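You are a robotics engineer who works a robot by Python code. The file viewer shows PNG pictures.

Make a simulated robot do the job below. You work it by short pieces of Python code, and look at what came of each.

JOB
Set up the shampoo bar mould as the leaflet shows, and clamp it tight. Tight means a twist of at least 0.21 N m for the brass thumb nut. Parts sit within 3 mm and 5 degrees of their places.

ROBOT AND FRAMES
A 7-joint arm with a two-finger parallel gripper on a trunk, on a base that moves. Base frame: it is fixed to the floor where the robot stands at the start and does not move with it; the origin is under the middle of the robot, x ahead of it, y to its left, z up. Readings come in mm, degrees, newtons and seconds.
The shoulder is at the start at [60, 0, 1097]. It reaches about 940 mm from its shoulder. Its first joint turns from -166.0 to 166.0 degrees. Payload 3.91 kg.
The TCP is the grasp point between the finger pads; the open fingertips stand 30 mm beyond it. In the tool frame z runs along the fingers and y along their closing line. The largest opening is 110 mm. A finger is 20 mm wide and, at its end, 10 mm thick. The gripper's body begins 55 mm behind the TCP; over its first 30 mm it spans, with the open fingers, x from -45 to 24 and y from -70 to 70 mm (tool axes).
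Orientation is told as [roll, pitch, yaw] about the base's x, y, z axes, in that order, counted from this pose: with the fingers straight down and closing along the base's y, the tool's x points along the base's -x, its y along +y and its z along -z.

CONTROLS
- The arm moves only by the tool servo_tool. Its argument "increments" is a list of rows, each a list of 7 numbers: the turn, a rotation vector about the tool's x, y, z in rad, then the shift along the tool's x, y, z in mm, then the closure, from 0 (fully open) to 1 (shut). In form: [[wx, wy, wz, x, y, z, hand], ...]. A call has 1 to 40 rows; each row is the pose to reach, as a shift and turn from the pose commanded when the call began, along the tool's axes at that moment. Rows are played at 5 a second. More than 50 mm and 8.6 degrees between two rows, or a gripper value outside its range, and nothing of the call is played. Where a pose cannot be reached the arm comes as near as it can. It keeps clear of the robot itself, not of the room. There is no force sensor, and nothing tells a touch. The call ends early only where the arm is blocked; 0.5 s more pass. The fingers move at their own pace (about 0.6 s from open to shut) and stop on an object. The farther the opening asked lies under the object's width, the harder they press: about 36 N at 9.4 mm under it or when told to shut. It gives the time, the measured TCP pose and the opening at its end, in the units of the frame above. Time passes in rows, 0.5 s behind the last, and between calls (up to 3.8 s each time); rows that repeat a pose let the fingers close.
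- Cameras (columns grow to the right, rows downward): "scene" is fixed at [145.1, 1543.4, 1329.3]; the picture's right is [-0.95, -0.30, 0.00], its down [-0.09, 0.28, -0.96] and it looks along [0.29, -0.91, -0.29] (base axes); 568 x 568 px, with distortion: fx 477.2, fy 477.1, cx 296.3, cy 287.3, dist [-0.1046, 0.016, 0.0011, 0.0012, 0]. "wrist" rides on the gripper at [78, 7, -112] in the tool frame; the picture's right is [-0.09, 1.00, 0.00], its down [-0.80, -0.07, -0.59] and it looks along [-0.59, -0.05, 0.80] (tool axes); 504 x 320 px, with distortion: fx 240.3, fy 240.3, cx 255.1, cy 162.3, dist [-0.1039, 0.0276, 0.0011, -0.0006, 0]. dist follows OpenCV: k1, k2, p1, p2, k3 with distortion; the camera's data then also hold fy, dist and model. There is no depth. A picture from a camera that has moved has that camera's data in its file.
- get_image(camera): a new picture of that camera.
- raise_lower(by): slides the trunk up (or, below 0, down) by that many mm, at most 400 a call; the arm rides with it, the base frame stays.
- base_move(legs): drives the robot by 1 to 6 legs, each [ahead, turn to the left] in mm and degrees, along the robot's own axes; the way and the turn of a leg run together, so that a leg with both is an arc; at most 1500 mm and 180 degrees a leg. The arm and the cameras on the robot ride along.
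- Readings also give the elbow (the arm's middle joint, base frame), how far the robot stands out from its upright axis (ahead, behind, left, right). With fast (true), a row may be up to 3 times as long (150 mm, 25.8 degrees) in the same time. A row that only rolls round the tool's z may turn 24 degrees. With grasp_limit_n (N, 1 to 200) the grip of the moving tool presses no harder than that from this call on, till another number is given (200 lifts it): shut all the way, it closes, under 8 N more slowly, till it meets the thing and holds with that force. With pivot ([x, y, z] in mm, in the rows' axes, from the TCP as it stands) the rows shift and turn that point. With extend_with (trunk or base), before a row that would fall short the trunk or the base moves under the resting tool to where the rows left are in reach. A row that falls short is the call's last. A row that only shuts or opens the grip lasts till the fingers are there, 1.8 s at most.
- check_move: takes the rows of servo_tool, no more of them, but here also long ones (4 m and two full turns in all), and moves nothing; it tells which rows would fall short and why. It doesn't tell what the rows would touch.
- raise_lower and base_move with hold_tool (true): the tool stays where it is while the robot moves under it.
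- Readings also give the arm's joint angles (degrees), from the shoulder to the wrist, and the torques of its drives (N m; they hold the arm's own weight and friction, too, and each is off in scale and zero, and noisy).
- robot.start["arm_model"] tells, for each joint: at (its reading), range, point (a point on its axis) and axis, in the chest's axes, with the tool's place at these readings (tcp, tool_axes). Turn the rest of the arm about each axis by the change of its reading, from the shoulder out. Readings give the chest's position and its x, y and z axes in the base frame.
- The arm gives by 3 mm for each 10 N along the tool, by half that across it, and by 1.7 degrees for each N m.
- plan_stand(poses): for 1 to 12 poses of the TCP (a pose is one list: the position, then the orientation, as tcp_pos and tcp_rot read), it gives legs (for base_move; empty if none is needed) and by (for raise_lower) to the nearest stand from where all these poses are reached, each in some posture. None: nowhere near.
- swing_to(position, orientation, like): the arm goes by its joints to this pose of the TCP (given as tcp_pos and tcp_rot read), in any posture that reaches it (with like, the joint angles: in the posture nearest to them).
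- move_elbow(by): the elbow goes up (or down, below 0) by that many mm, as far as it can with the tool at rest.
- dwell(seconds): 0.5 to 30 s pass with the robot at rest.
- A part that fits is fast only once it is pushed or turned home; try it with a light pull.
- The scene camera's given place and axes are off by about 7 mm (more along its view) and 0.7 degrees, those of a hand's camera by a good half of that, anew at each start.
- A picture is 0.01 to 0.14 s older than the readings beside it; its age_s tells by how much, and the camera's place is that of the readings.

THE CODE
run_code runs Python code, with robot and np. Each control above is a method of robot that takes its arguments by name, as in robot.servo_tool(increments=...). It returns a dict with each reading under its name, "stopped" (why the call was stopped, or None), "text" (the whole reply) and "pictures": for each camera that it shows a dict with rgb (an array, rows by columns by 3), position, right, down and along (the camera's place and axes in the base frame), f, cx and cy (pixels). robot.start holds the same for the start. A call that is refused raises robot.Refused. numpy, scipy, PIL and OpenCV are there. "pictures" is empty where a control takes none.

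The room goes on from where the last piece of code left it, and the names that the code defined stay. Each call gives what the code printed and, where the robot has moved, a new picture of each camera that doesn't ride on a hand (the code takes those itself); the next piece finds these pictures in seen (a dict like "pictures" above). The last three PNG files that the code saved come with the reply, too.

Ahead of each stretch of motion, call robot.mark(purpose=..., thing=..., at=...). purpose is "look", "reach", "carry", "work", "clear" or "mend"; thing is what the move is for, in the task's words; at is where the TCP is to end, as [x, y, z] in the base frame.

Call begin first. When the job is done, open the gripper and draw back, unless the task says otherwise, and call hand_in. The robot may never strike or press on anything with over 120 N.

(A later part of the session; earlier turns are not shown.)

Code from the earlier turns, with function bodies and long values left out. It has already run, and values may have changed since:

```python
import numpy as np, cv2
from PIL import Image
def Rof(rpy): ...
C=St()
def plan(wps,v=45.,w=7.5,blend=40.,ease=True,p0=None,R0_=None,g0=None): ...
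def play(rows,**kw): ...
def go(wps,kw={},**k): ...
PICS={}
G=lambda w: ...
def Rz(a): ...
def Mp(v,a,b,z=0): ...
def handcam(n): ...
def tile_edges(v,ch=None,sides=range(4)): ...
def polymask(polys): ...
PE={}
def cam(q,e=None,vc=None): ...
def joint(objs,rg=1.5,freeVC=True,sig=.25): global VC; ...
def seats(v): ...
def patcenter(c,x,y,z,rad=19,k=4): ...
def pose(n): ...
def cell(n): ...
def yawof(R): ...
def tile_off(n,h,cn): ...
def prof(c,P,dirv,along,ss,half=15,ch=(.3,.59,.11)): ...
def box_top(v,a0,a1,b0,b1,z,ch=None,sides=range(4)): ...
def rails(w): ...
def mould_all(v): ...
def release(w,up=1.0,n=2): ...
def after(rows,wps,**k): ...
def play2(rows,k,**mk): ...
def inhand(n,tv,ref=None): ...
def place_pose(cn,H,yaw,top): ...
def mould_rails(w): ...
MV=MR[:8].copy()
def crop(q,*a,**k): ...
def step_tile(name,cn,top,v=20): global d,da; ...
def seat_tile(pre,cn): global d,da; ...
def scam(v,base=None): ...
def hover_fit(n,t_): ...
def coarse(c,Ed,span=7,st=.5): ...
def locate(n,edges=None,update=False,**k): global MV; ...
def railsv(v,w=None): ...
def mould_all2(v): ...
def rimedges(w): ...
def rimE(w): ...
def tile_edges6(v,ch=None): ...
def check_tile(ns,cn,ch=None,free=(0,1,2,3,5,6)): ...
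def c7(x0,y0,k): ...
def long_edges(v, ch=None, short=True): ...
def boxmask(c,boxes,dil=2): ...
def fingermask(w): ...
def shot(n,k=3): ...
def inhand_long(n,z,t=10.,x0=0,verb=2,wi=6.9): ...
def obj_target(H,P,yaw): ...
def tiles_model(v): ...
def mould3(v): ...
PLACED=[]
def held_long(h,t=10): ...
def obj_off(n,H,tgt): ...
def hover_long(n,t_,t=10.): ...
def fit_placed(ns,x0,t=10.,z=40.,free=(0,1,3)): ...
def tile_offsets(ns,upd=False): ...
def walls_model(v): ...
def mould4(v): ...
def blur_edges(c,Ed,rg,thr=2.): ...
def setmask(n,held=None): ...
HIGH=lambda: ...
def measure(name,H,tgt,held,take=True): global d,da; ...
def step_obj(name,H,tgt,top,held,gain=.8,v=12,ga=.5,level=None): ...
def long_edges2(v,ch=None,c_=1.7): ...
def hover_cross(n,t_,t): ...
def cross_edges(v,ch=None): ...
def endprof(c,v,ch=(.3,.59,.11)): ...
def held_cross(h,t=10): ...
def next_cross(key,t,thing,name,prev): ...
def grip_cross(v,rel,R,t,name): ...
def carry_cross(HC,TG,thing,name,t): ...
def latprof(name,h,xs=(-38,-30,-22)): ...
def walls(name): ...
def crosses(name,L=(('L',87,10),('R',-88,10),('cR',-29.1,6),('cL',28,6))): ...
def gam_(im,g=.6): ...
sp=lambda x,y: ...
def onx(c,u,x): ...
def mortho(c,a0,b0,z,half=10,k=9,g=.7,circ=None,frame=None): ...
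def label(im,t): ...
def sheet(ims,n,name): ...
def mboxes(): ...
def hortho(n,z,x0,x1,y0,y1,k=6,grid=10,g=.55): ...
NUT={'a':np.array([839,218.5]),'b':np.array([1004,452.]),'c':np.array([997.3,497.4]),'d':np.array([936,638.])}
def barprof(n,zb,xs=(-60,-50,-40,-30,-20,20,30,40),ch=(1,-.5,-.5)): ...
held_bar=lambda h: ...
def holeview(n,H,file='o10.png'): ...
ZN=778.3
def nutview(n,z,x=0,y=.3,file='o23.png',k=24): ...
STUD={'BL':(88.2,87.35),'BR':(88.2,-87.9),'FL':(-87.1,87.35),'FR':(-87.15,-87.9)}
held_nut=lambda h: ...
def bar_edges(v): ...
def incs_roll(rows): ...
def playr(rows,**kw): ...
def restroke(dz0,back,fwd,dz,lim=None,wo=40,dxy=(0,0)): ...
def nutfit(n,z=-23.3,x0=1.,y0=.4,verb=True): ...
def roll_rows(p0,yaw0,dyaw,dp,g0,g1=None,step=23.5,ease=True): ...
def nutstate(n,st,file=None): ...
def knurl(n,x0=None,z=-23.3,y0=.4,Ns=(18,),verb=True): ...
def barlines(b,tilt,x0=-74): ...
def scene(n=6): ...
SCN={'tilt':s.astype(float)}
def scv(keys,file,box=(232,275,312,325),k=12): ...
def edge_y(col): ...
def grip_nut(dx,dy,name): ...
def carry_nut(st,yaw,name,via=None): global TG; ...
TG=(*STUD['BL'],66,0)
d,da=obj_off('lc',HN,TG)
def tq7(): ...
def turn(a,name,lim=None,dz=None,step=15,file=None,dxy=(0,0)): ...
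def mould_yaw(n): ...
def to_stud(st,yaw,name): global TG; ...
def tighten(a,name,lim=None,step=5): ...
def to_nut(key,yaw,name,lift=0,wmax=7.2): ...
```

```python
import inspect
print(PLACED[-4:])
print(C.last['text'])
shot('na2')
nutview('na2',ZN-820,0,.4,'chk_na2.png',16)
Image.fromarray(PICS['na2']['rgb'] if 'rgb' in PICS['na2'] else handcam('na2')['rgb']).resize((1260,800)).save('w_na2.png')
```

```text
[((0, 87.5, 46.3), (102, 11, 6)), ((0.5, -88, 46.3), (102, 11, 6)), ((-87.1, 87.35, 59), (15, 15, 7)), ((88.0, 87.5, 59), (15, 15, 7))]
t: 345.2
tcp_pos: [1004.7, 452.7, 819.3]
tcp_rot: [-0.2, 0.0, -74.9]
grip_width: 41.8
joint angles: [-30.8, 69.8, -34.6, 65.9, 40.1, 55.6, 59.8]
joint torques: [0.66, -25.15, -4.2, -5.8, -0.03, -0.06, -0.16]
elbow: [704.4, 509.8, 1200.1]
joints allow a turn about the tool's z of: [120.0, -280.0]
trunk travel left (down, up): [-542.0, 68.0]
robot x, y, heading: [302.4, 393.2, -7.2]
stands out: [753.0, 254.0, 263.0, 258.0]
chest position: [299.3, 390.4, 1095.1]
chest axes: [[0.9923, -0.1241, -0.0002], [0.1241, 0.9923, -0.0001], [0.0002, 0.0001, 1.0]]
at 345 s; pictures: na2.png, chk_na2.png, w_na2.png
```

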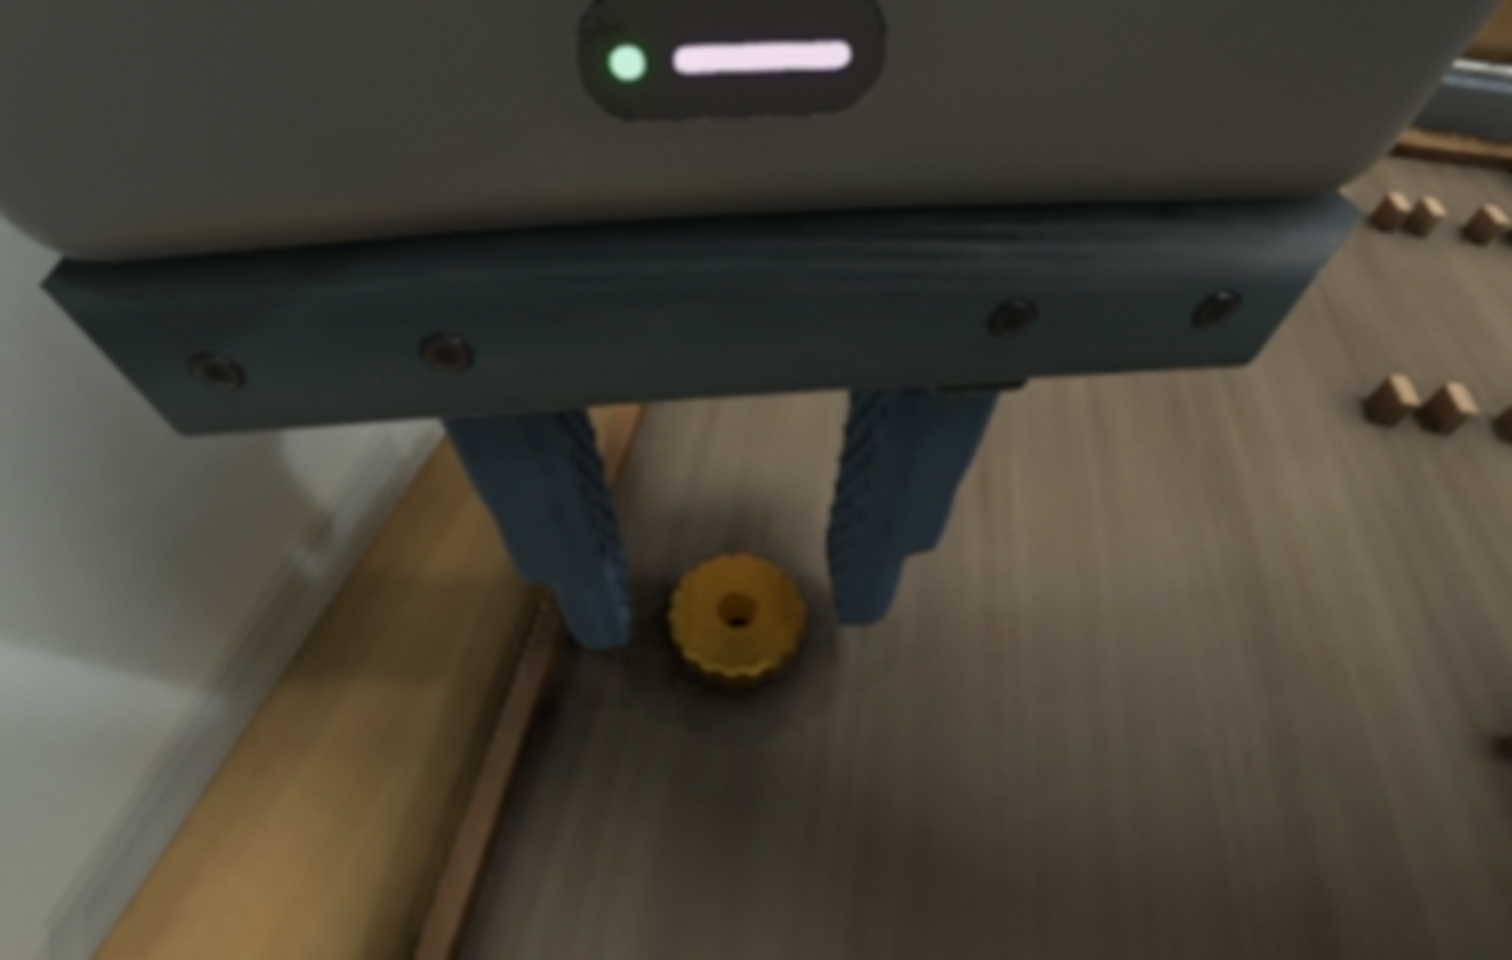

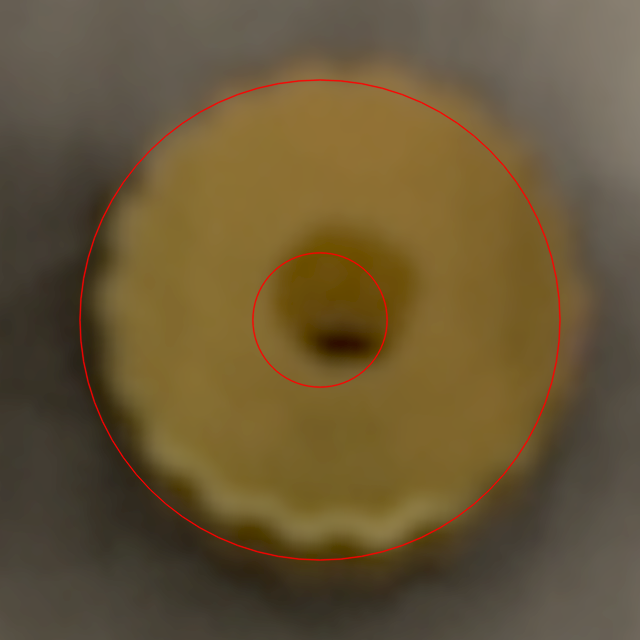

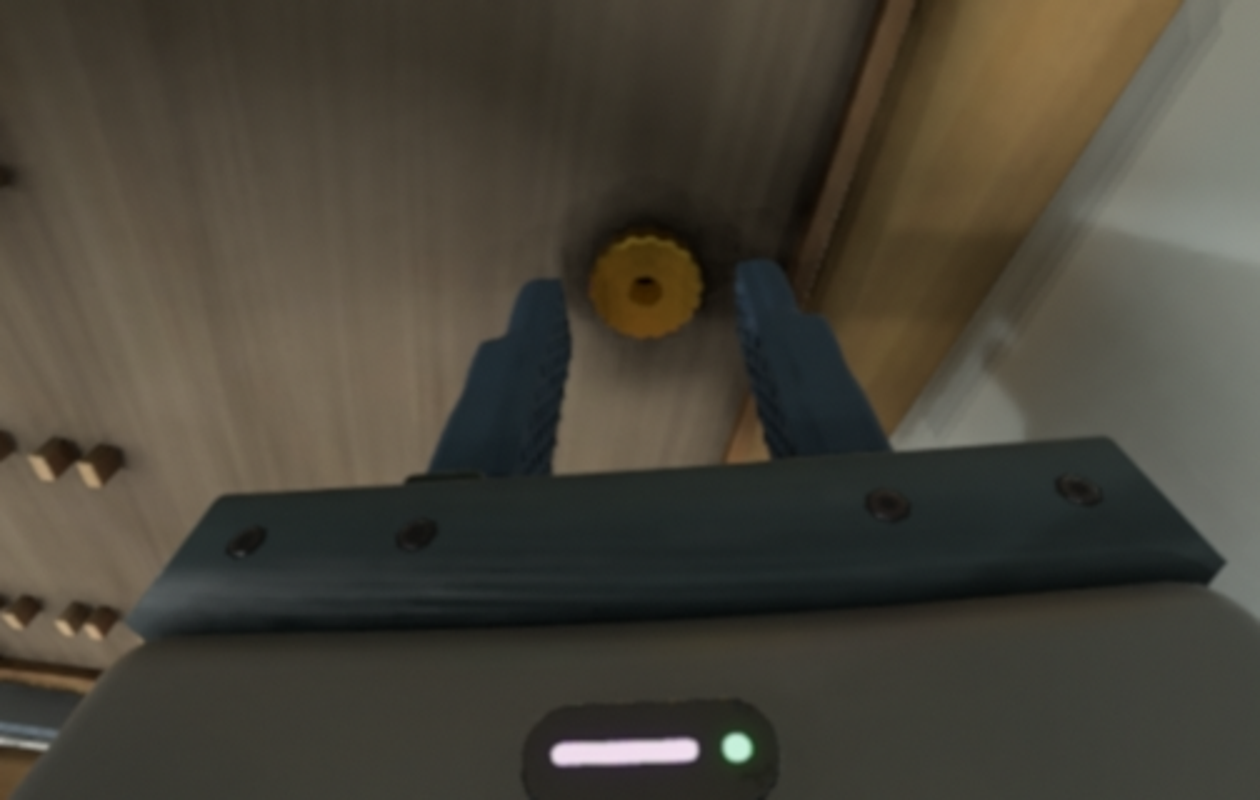

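```python
PREV='na'
robot.mark(purpose='reach',thing='brass thumb nut',at=[1004,452,802])
z=grip_nut(0.8,-1.1,'nb');print(z)
```

```text
t 347.2 tcp [1004.7, 451.7, 801.7] [-0.1, 0.0, -75.0] w 28.1 | err [ 1.3  -0.72 -0.66] [-0.03  0.1  -0.  ] stopped None
  q [-30.3, 71.3, -33.9, 65.5, 40.4, 54.3, 59.6] tq [0.5, -24.54, -4.4, -6.23, 0.0, 0.05, -0.05] chest [299.2, 390.4, 1095.1]
[1003.32  453.09  802.19]
nb nut centre -0.14 stud span 7.18 8.5 stud far edge - nut 8.64
-23.89474780854505
at 347 s; pictures: scene, nb.png, n_nb.png
```

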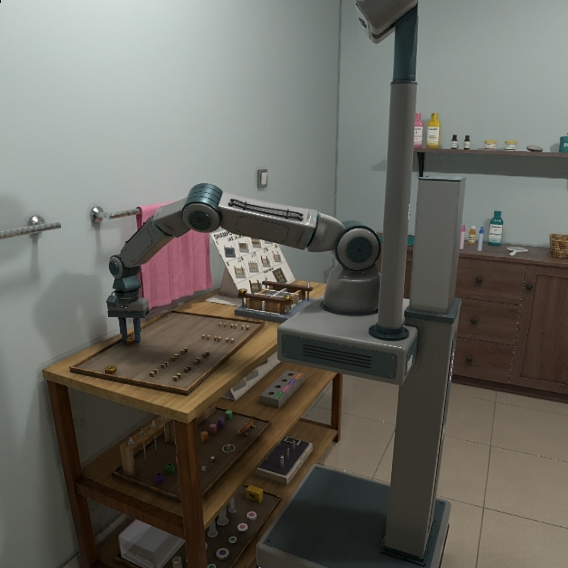

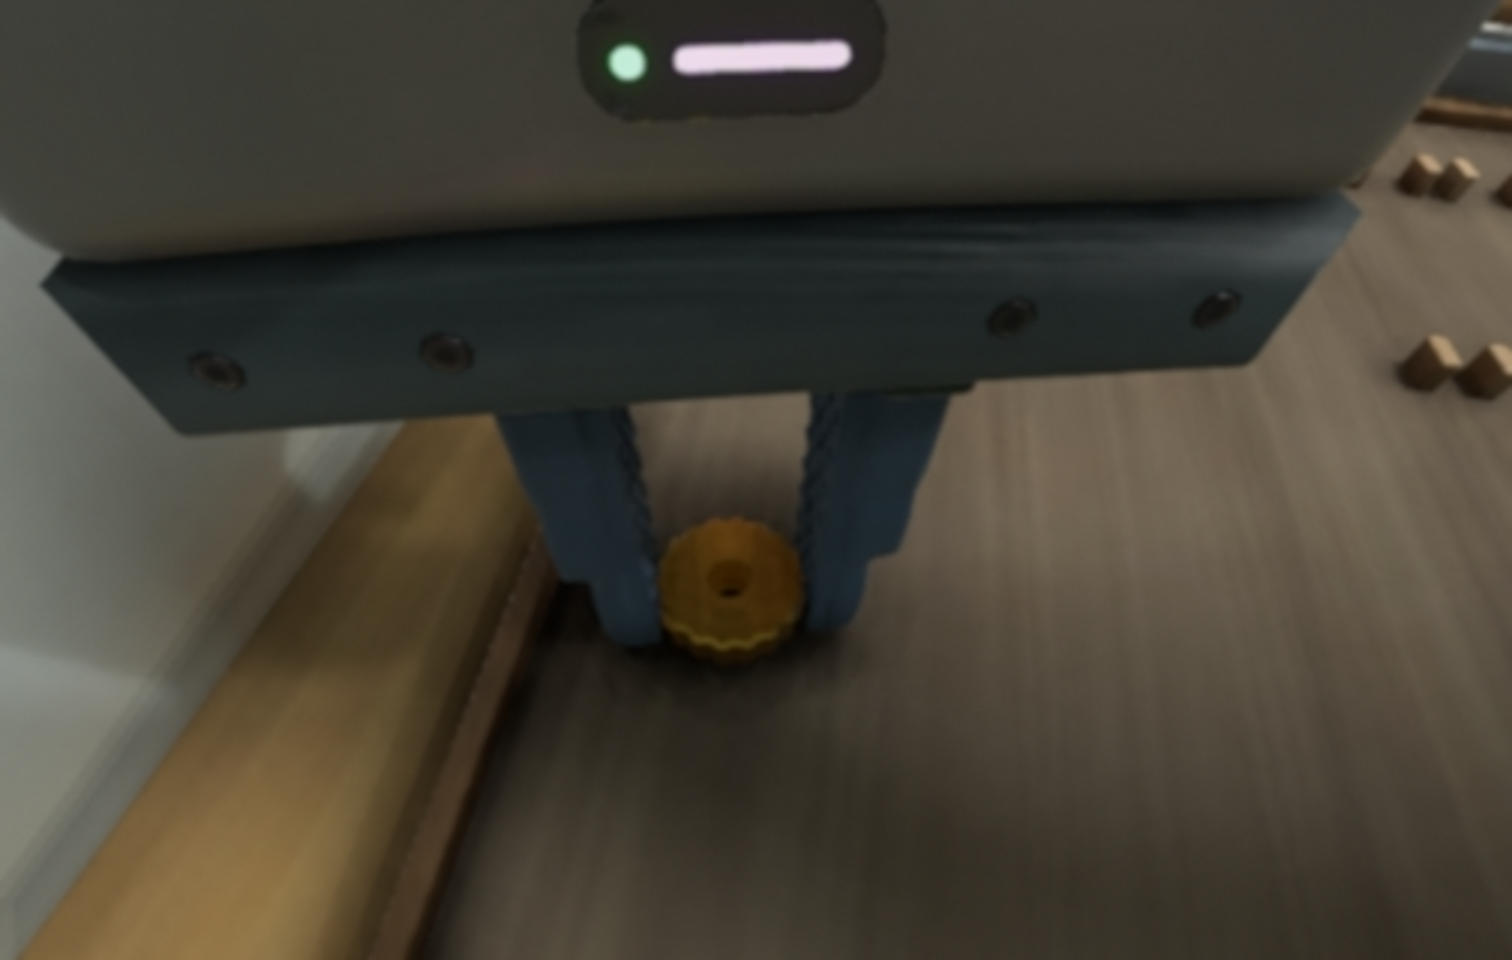

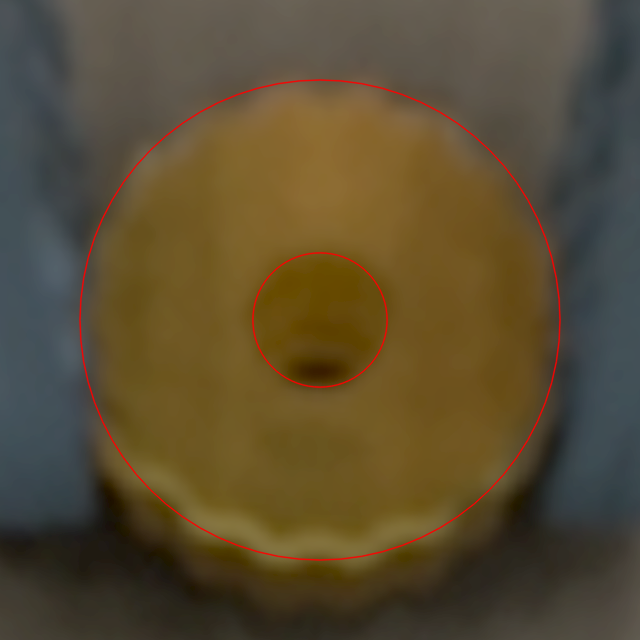

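```python
HN=np.array([0.,.4,-23.9,0.])
carry_nut('FR',92,'nc',via=[850,250,912])
```

```text
[607.45 -74.61 894.35]
t 353.1 tcp [605.8, -72.2, 893.7] [0.1, 0.1, 92.1] w 28.1 | err [-1.65  2.41 -0.65] [-0.1  0.1  0.1] stopped None
  q [57.1, 41.3, 3.7, 102.0, -4.2, 36.8, -150.1] tq [-0.22, -18.42, 0.36, -7.31, -0.01, 0.0, -0.04] chest [299.1, 390.1, 1095.5]
nc coarse 17.9 0.5 1.5 e [ 0.57 -1.78 -0.5  -0.03  0.04  0.  ] true-cmd [ 0.4   0.06 -0.65]
thing in mould axes [-87.72 -86.74  88.85] yaw -81.05 lean [0.05 0.1 ]
[-0.57  1.16 22.85]
at 353 s; pictures: scene, nc.png, m_nc.png
```

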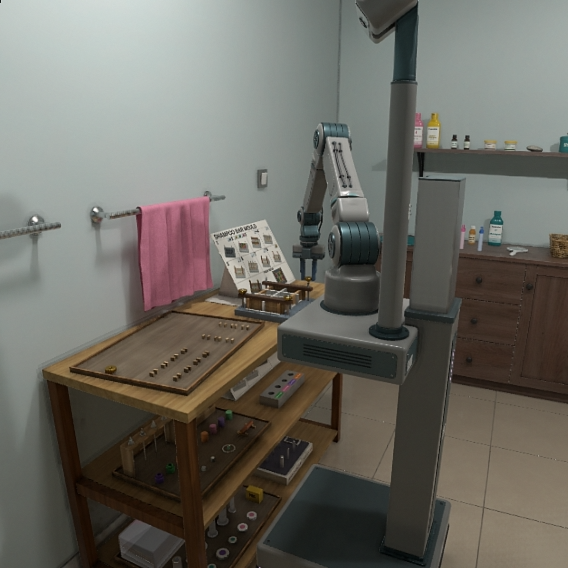

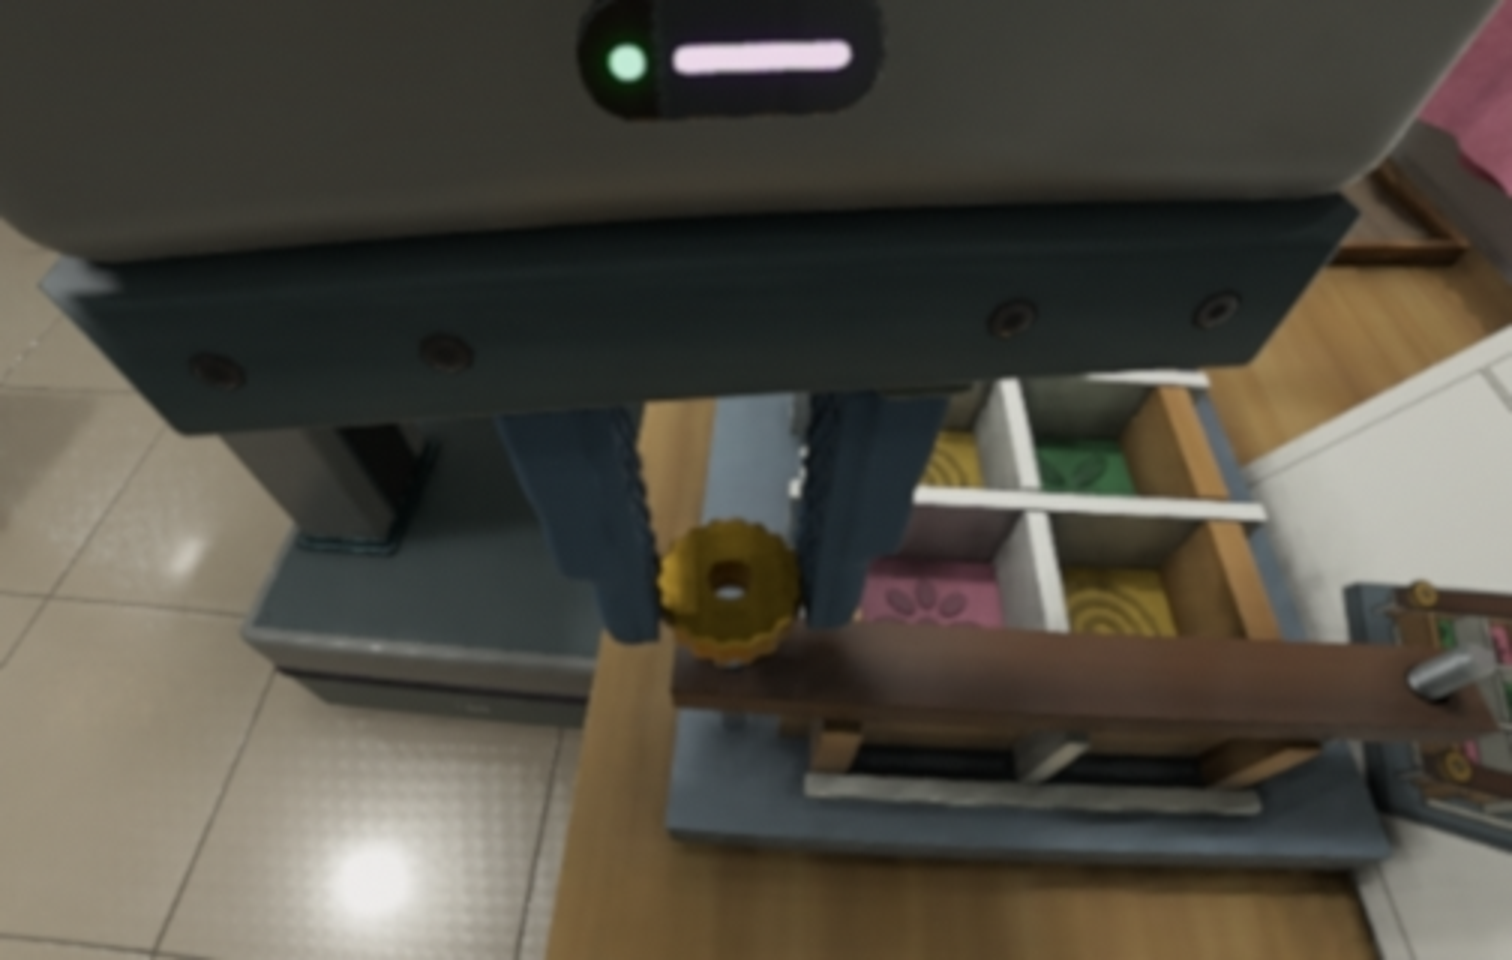

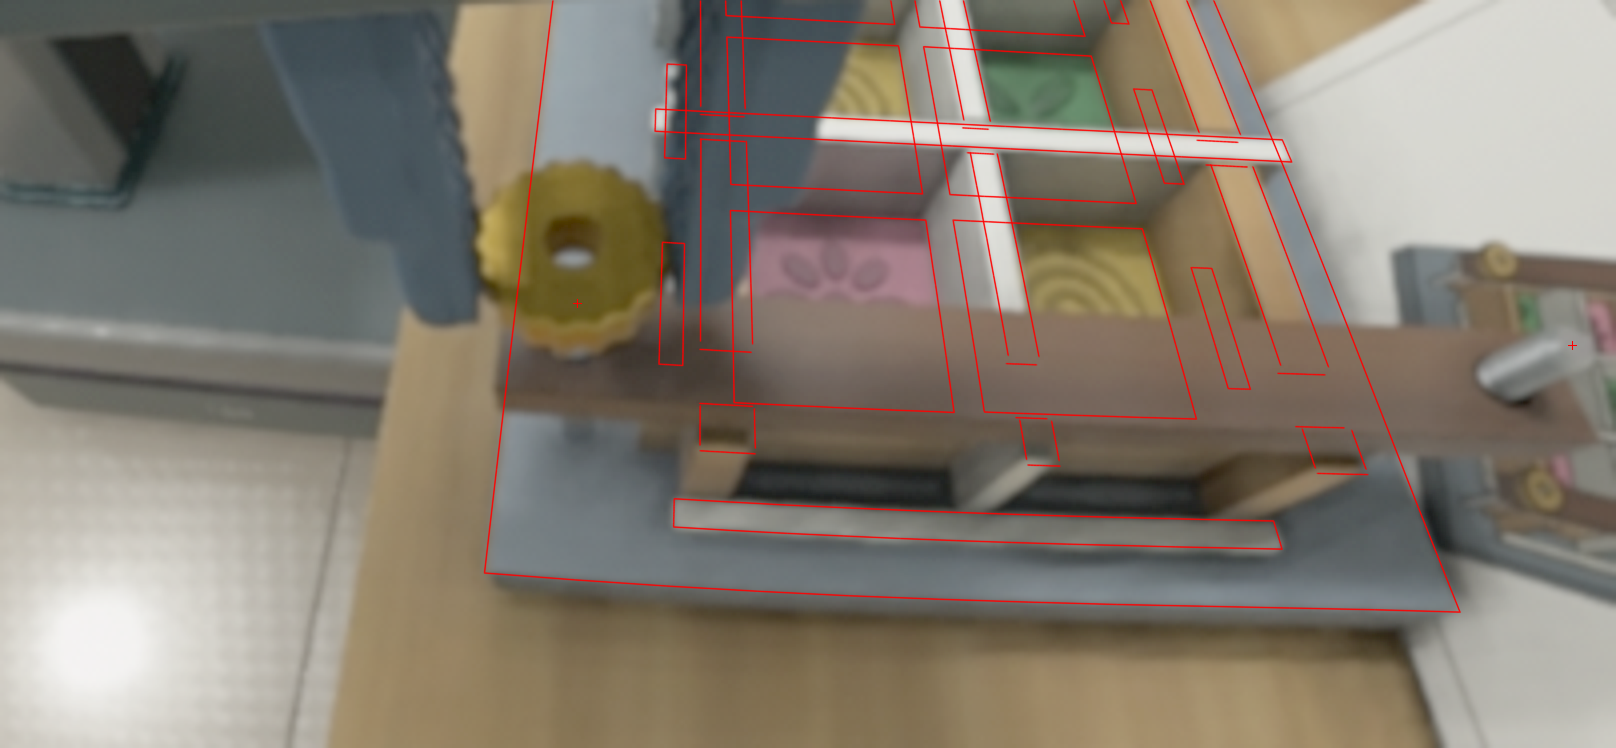

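```python
step_obj('nd',HN,TG,84,held_nut(HN),gain=.75,v=6,ga=0);print(d)
print(robot.check_move(increments=incs_roll(roll_rows(C.p-[0,0,14],C.yaw,-360,[0,0,-2.3],1.)))['text'])
```

```text
t 354.0 tcp [609.0, -75.2, 889.0] [0.1, 0.1, 92.0] w 28.1 | err [ 1.22  0.32 -0.5 ] [-0.1  0.1 -0. ] stopped None
  q [57.0, 42.0, 3.7, 101.6, -4.2, 36.5, -150.0] tq [0.42, -20.07, -0.01, -6.35, -0.2, -0.14, -0.07] chest [299.2, 390.1, 1095.5]
nd coarse 18.1 1.5 1.0 e [-0.59 -1.07 -0.22 -0.02  0.04  0.02] true-cmd [ 1.12 -0.79 -0.13]
thing in mould axes [-86.47 -88.37  84.52] yaw -81.1 lean [0.04 0.12]
[ 0.68 -0.47 18.52]
every row is in reach
at 354 s; pictures: scene, nd.png
```

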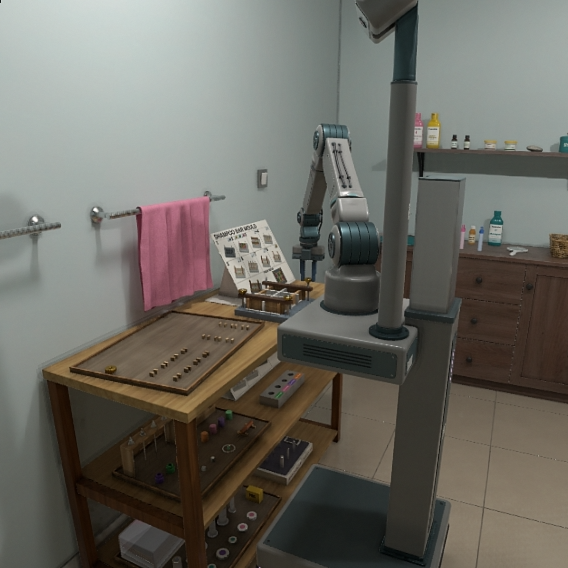

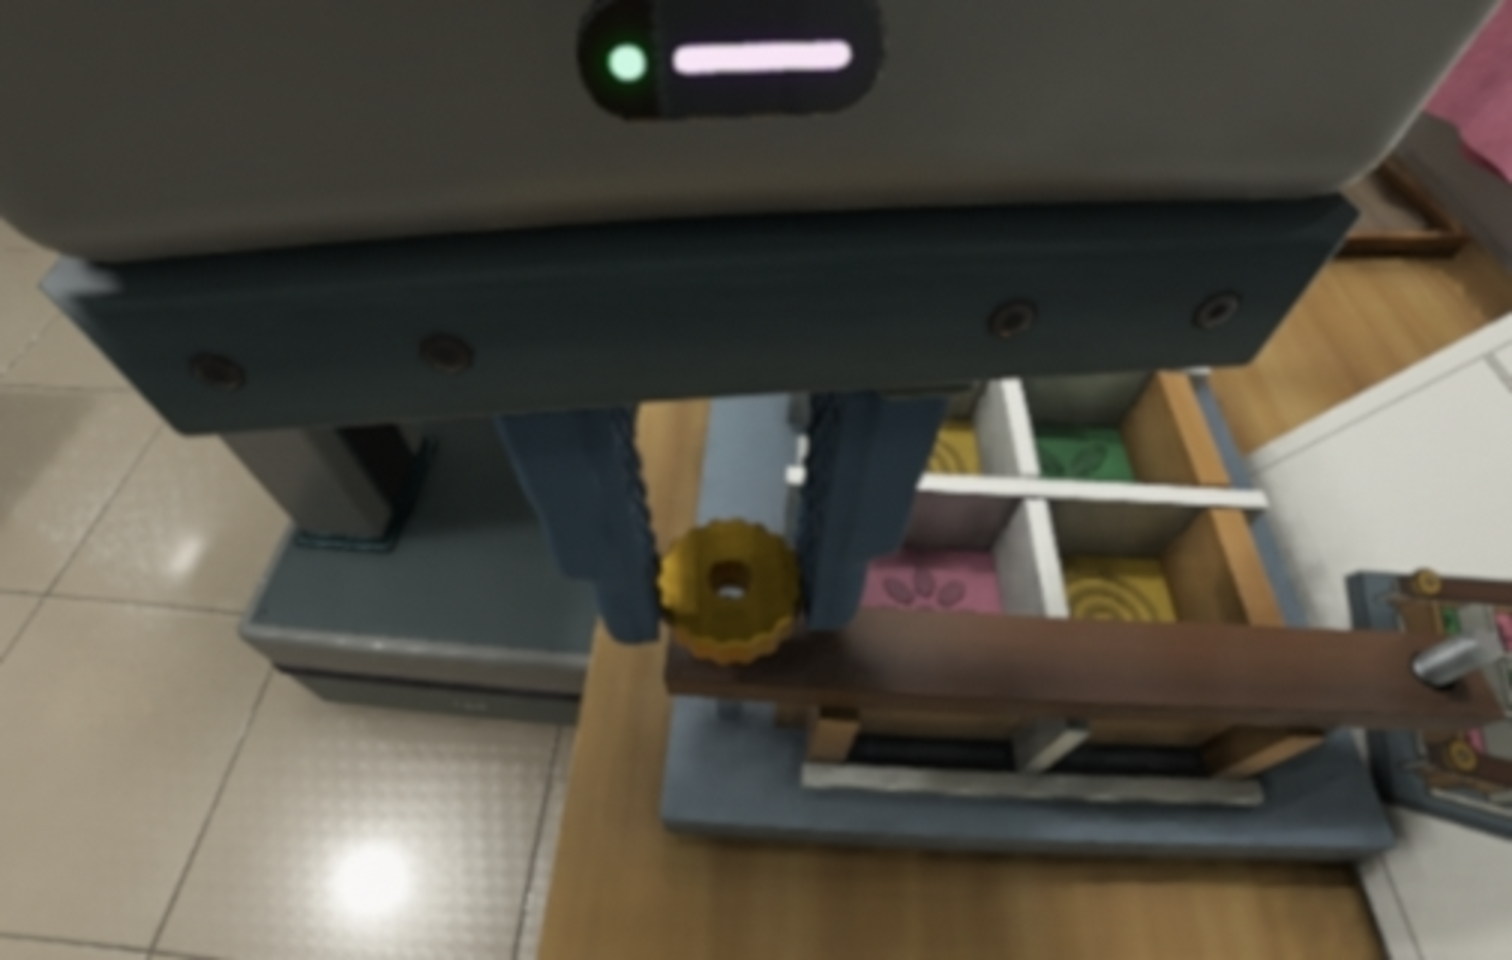

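```python
dd=Rz(MV[3])@np.array([d[0]*.6,d[1]*.6,0])
go([(C.p-dd-[0,0,1.2],C.R,None,3),(C.p-dd-[0,0,5.5],C.R,None,3)]);measure('ne',HN,TG,held_nut(HN));print(d)
nutview('ne',HN[2],0,.4,'n_ne.png',16);nutfit('ne',HN[2],.5)
```

```text
t 355.0 tcp [608.2, -75.0, 886.3] [0.1, 0.0, 92.0] w 28.1 | err [0.79 0.19 2.3 ] [-0.   0.1  0. ] stopped None
  q [57.0, 42.4, 3.7, 101.5, -4.3, 36.2, -150.0] tq [1.04, -17.72, 0.77, -6.12, -0.07, -0.53, -0.14] chest [298.9, 390.5, 1095.6]
ne coarse 18.0 2.0 1.5 e [-0.87 -1.77 -0.49 -0.02  0.04  0.02] true-cmd [ 1.16 -0.93  2.33]
thing in mould axes [-86.85 -88.2   81.48] yaw -81.14 lean [0.12 0.07]
[ 0.3  -0.3  15.48]
ne nut centre 0.14 stud span 7.4 8.27 stud far edge - nut 8.13
at 355 s; pictures: scene, ne.png, n_ne.png
```

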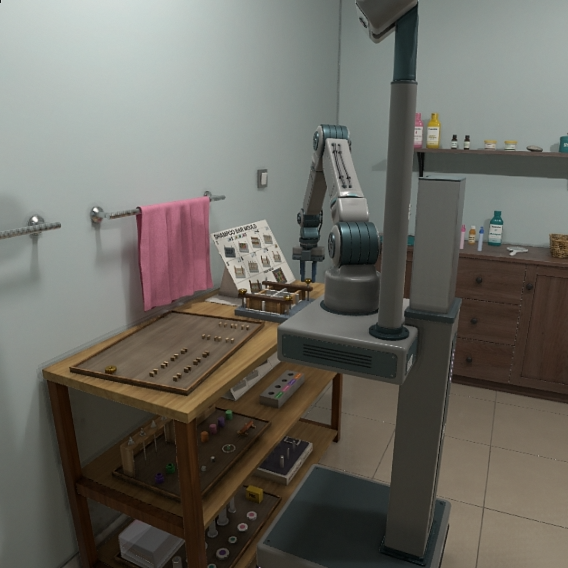

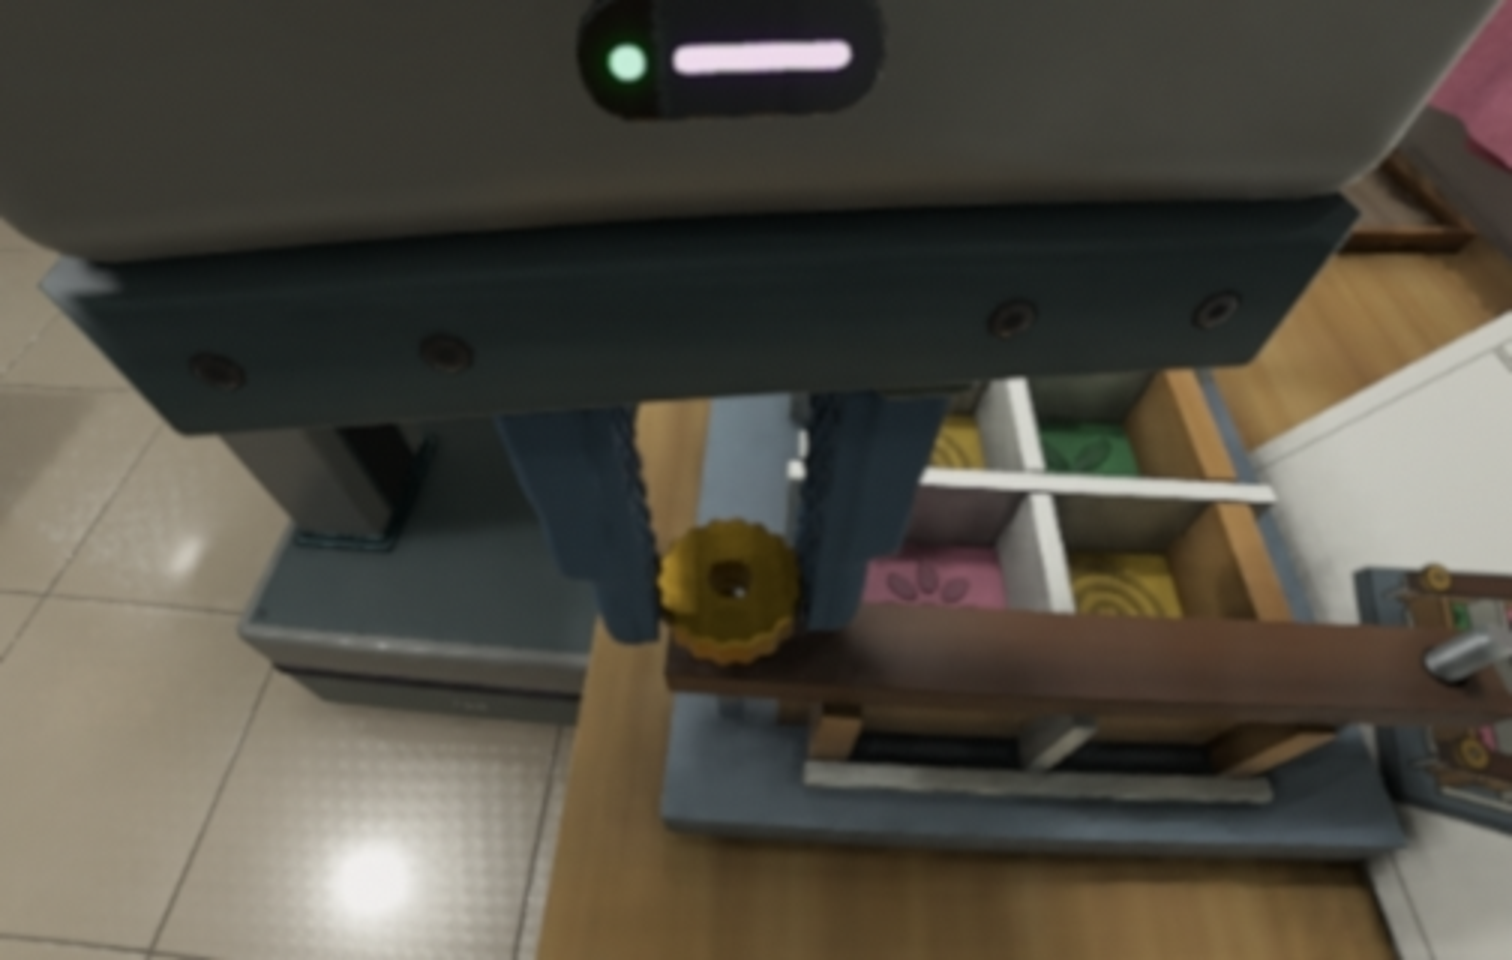

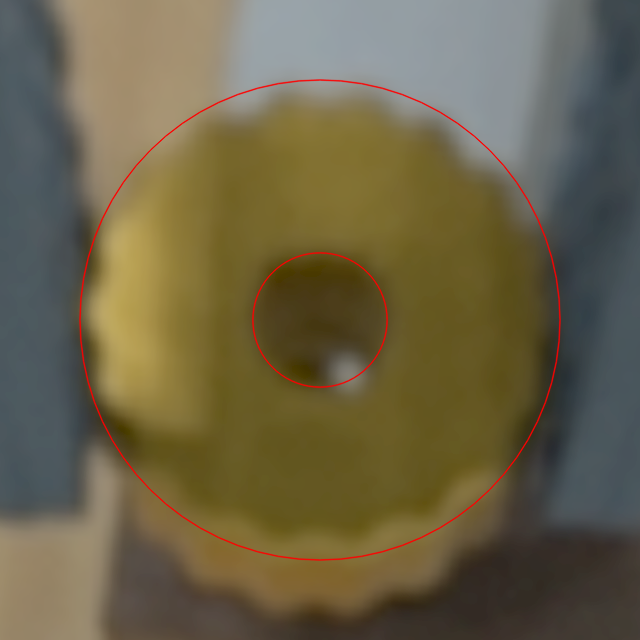

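```python
def studlines(st,zs=(0,52.3,68.5)):
    a_,b_=STUD[st];E=[]
    for z in zs:
        th=np.radians(np.arange(0,361,20));P=[Mp(MV,a_+4*np.cos(t),b_+4*np.sin(t),z) for t in th]
        E+=[(P[i],P[i+1]) for i in range(len(P)-1)]
    return E
for n in ['nc','nd','ne']:
    crop(n,640,520,830,750,12,'s_'+n+'.png',studlines('FR'),gam=.5)
```

```text
at 355 s; pictures: s_nc.png, s_nd.png, s_ne.png
```

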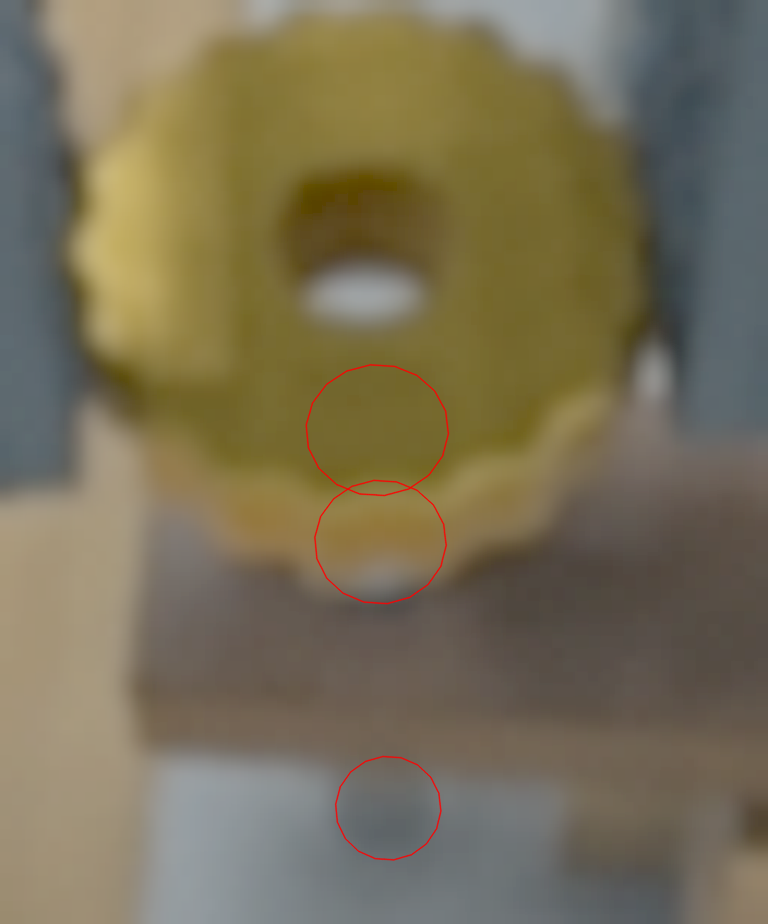

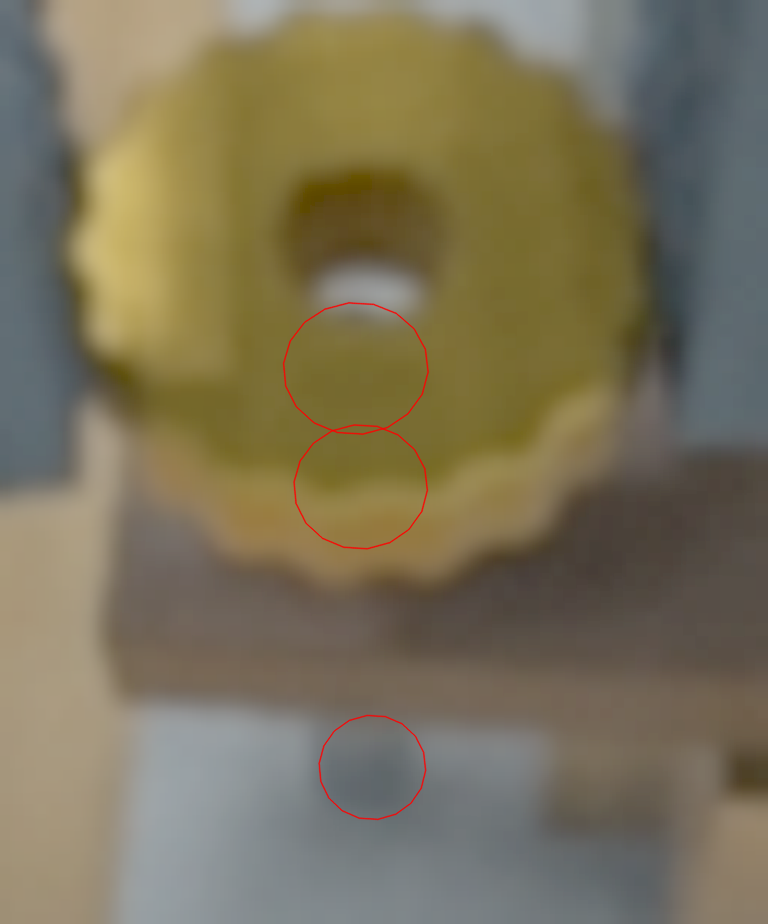

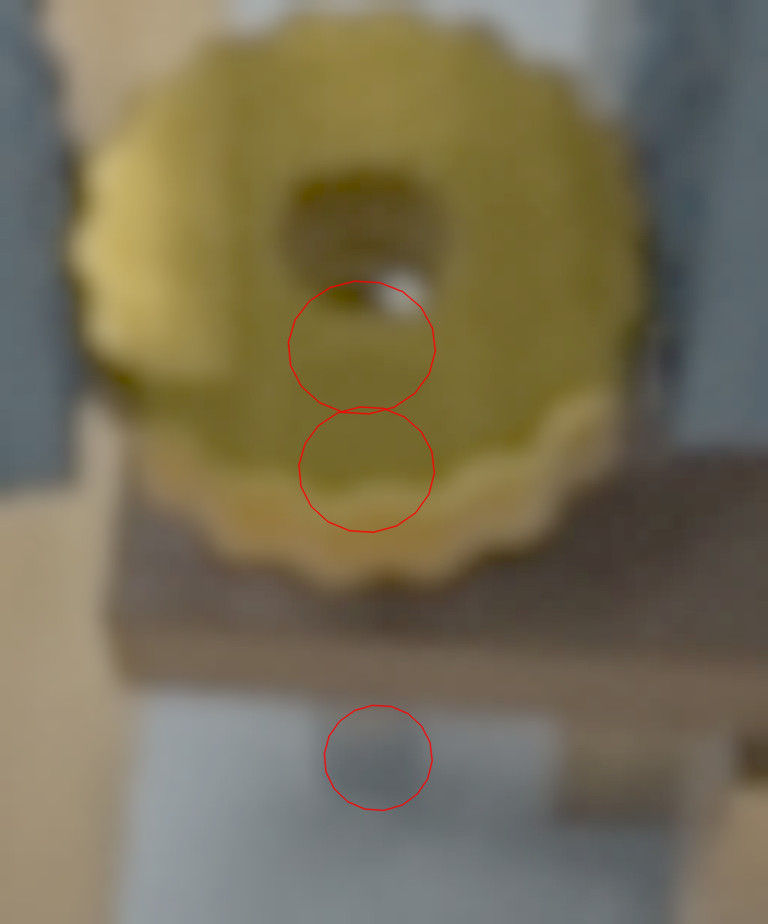

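```python
STUD['FR']=(-87.7,-87.9);TG=(*STUD['FR'],66,0)
robot.mark(purpose='carry',thing='brass thumb nut',at=(C.p-[0,0,9]).tolist())
dd=Rz(MV[3])@np.array([-1.1,.25,0]);p0=C.p.copy()
play([(p0+dd*.3+[0,0,1.],C.R,C.g),(p0+dd*.7+[0,0,1.4],C.R,C.g),(p0+dd+[0,0,1.],C.R,C.g),(p0+dd+[0,0,0],C.R,C.g)]);measure('nf',HN,TG,held_nut(HN));print(d)
crop('nf',640,520,830,750,12,'s_nf.png',studlines('FR'),gam=.5)
```

```text
t 356.3 tcp [607.3, -73.6, 883.2] [0.1, 0.0, 92.0] w 28.1 | err [ 0.96  1.21 -0.8 ] [-0.   0.1  0. ] stopped None
  q [57.2, 42.6, 3.8, 101.8, -4.3, 35.8, -150.0] tq [0.76, -20.19, 0.34, -7.09, -0.22, -0.26, -0.02] chest [299.3, 390.1, 1095.4]
nf coarse 18.0 1.0 1.5 e [-0.14 -1.94 -0.18 -0.02  0.03  0.05] true-cmd [ 1.5  -0.53 -0.97]
thing in mould axes [-87.64 -87.49  78.17] yaw -81.11 lean [0.07 0.02]
[ 0.06  0.41 12.17]
at 356 s; pictures: scene, nf.png, s_nf.png
```

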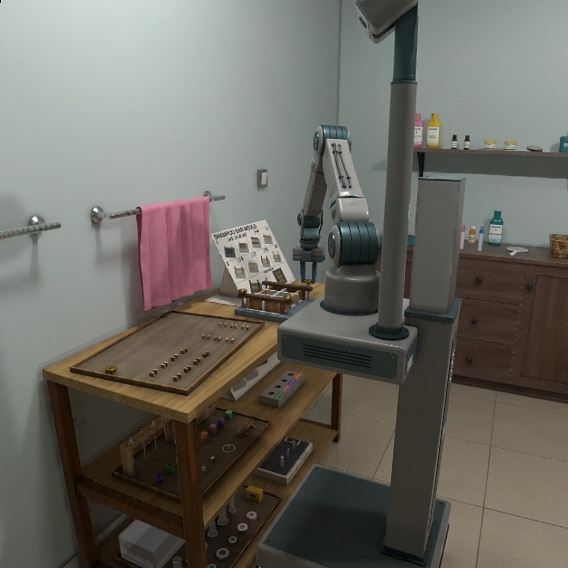

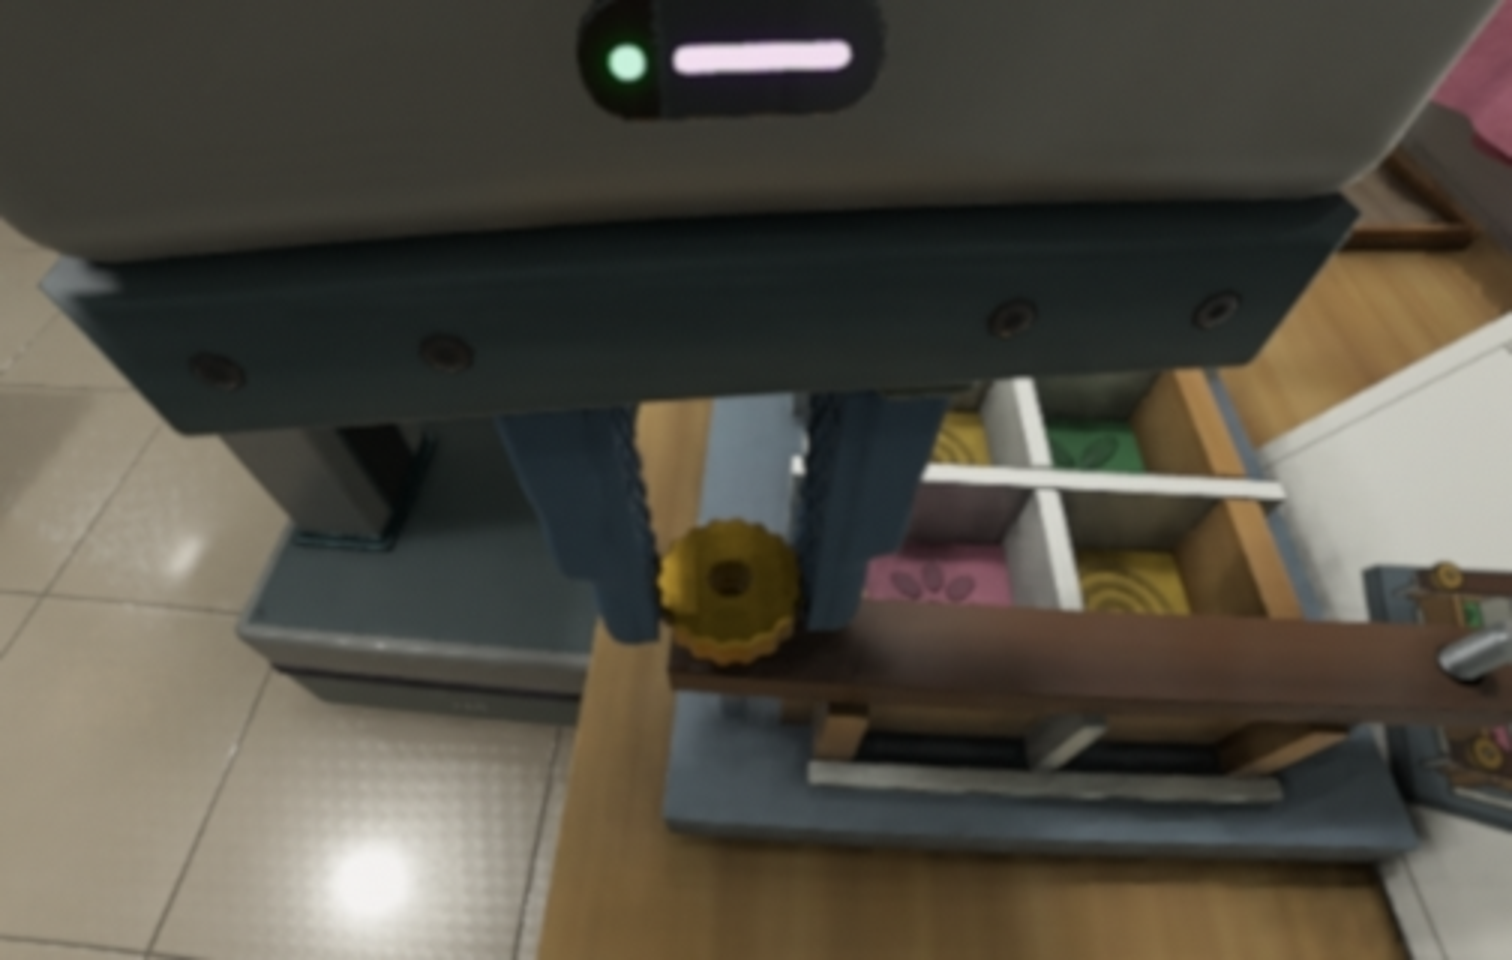

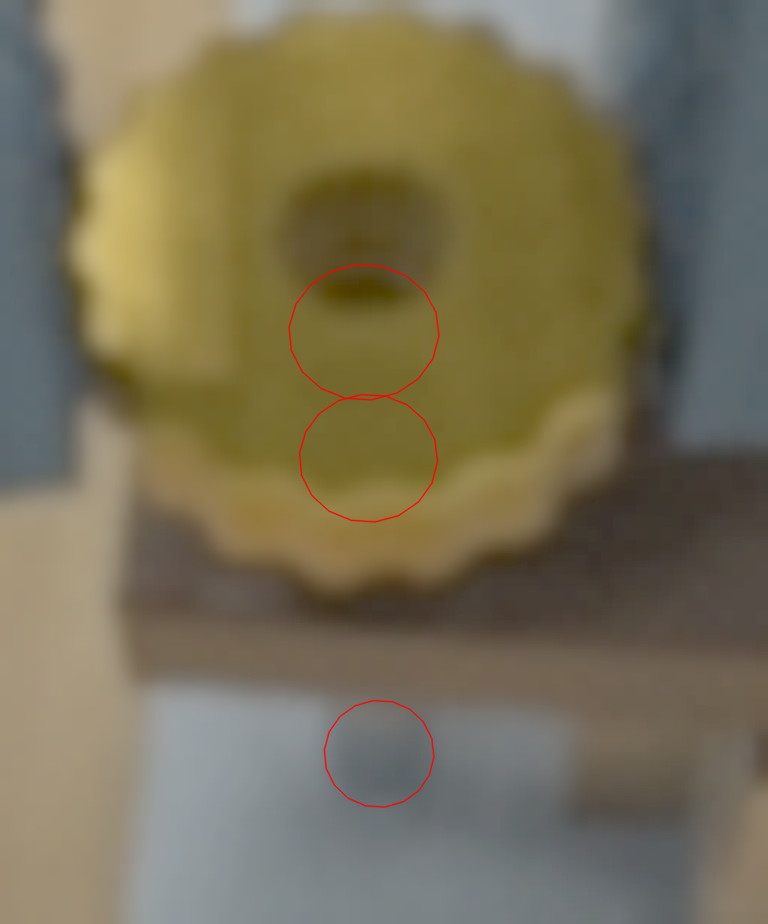

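```python
go([(C.p+[.3,-.2,-8.3],C.R,None,4)]);S,zn=nutstate('ng','FR');knurl('ng')
nutview('ng',HN[2],0,.4,'n_ng.png',16)
SCN['FR0']=scene()
```

```text
t 357.3 tcp [606.5, -73.9, 876.0] [-0.2, -0.1, 92.1] w 28.1 | err [-0.14  1.11  0.3 ] [ 0.11 -0.2   0.1 ] stopped None
  q [57.4, 43.4, 3.9, 101.7, -4.4, 35.1, -150.1] tq [1.48, -19.51, -1.23, -7.34, -0.59, -0.46, -0.02] chest [299.3, 390.4, 1095.5]
ng coarse 18.2 1.0 1.5 e [-0.11 -1.67 -0.43 -0.01  0.06  0.06] true-cmd [ 0.89 -0.29  0.27]
thing in mould axes [-87.89 -87.43  71.12] yaw -81.07 lean [-0.07 -0.13]
ng nut centre -0.14 stud span -3.41 0.59 stud far edge - nut 0.74
stud in hand [ -0.5    0.29 -26.52] nut top in hand -23.2 nut top over plate 71.8 | by stud 72.9
ng tooth in hand 8.4 in world 0.4 amp 6.1
at 357 s; pictures: scene, ng.png, n_ng.png
```

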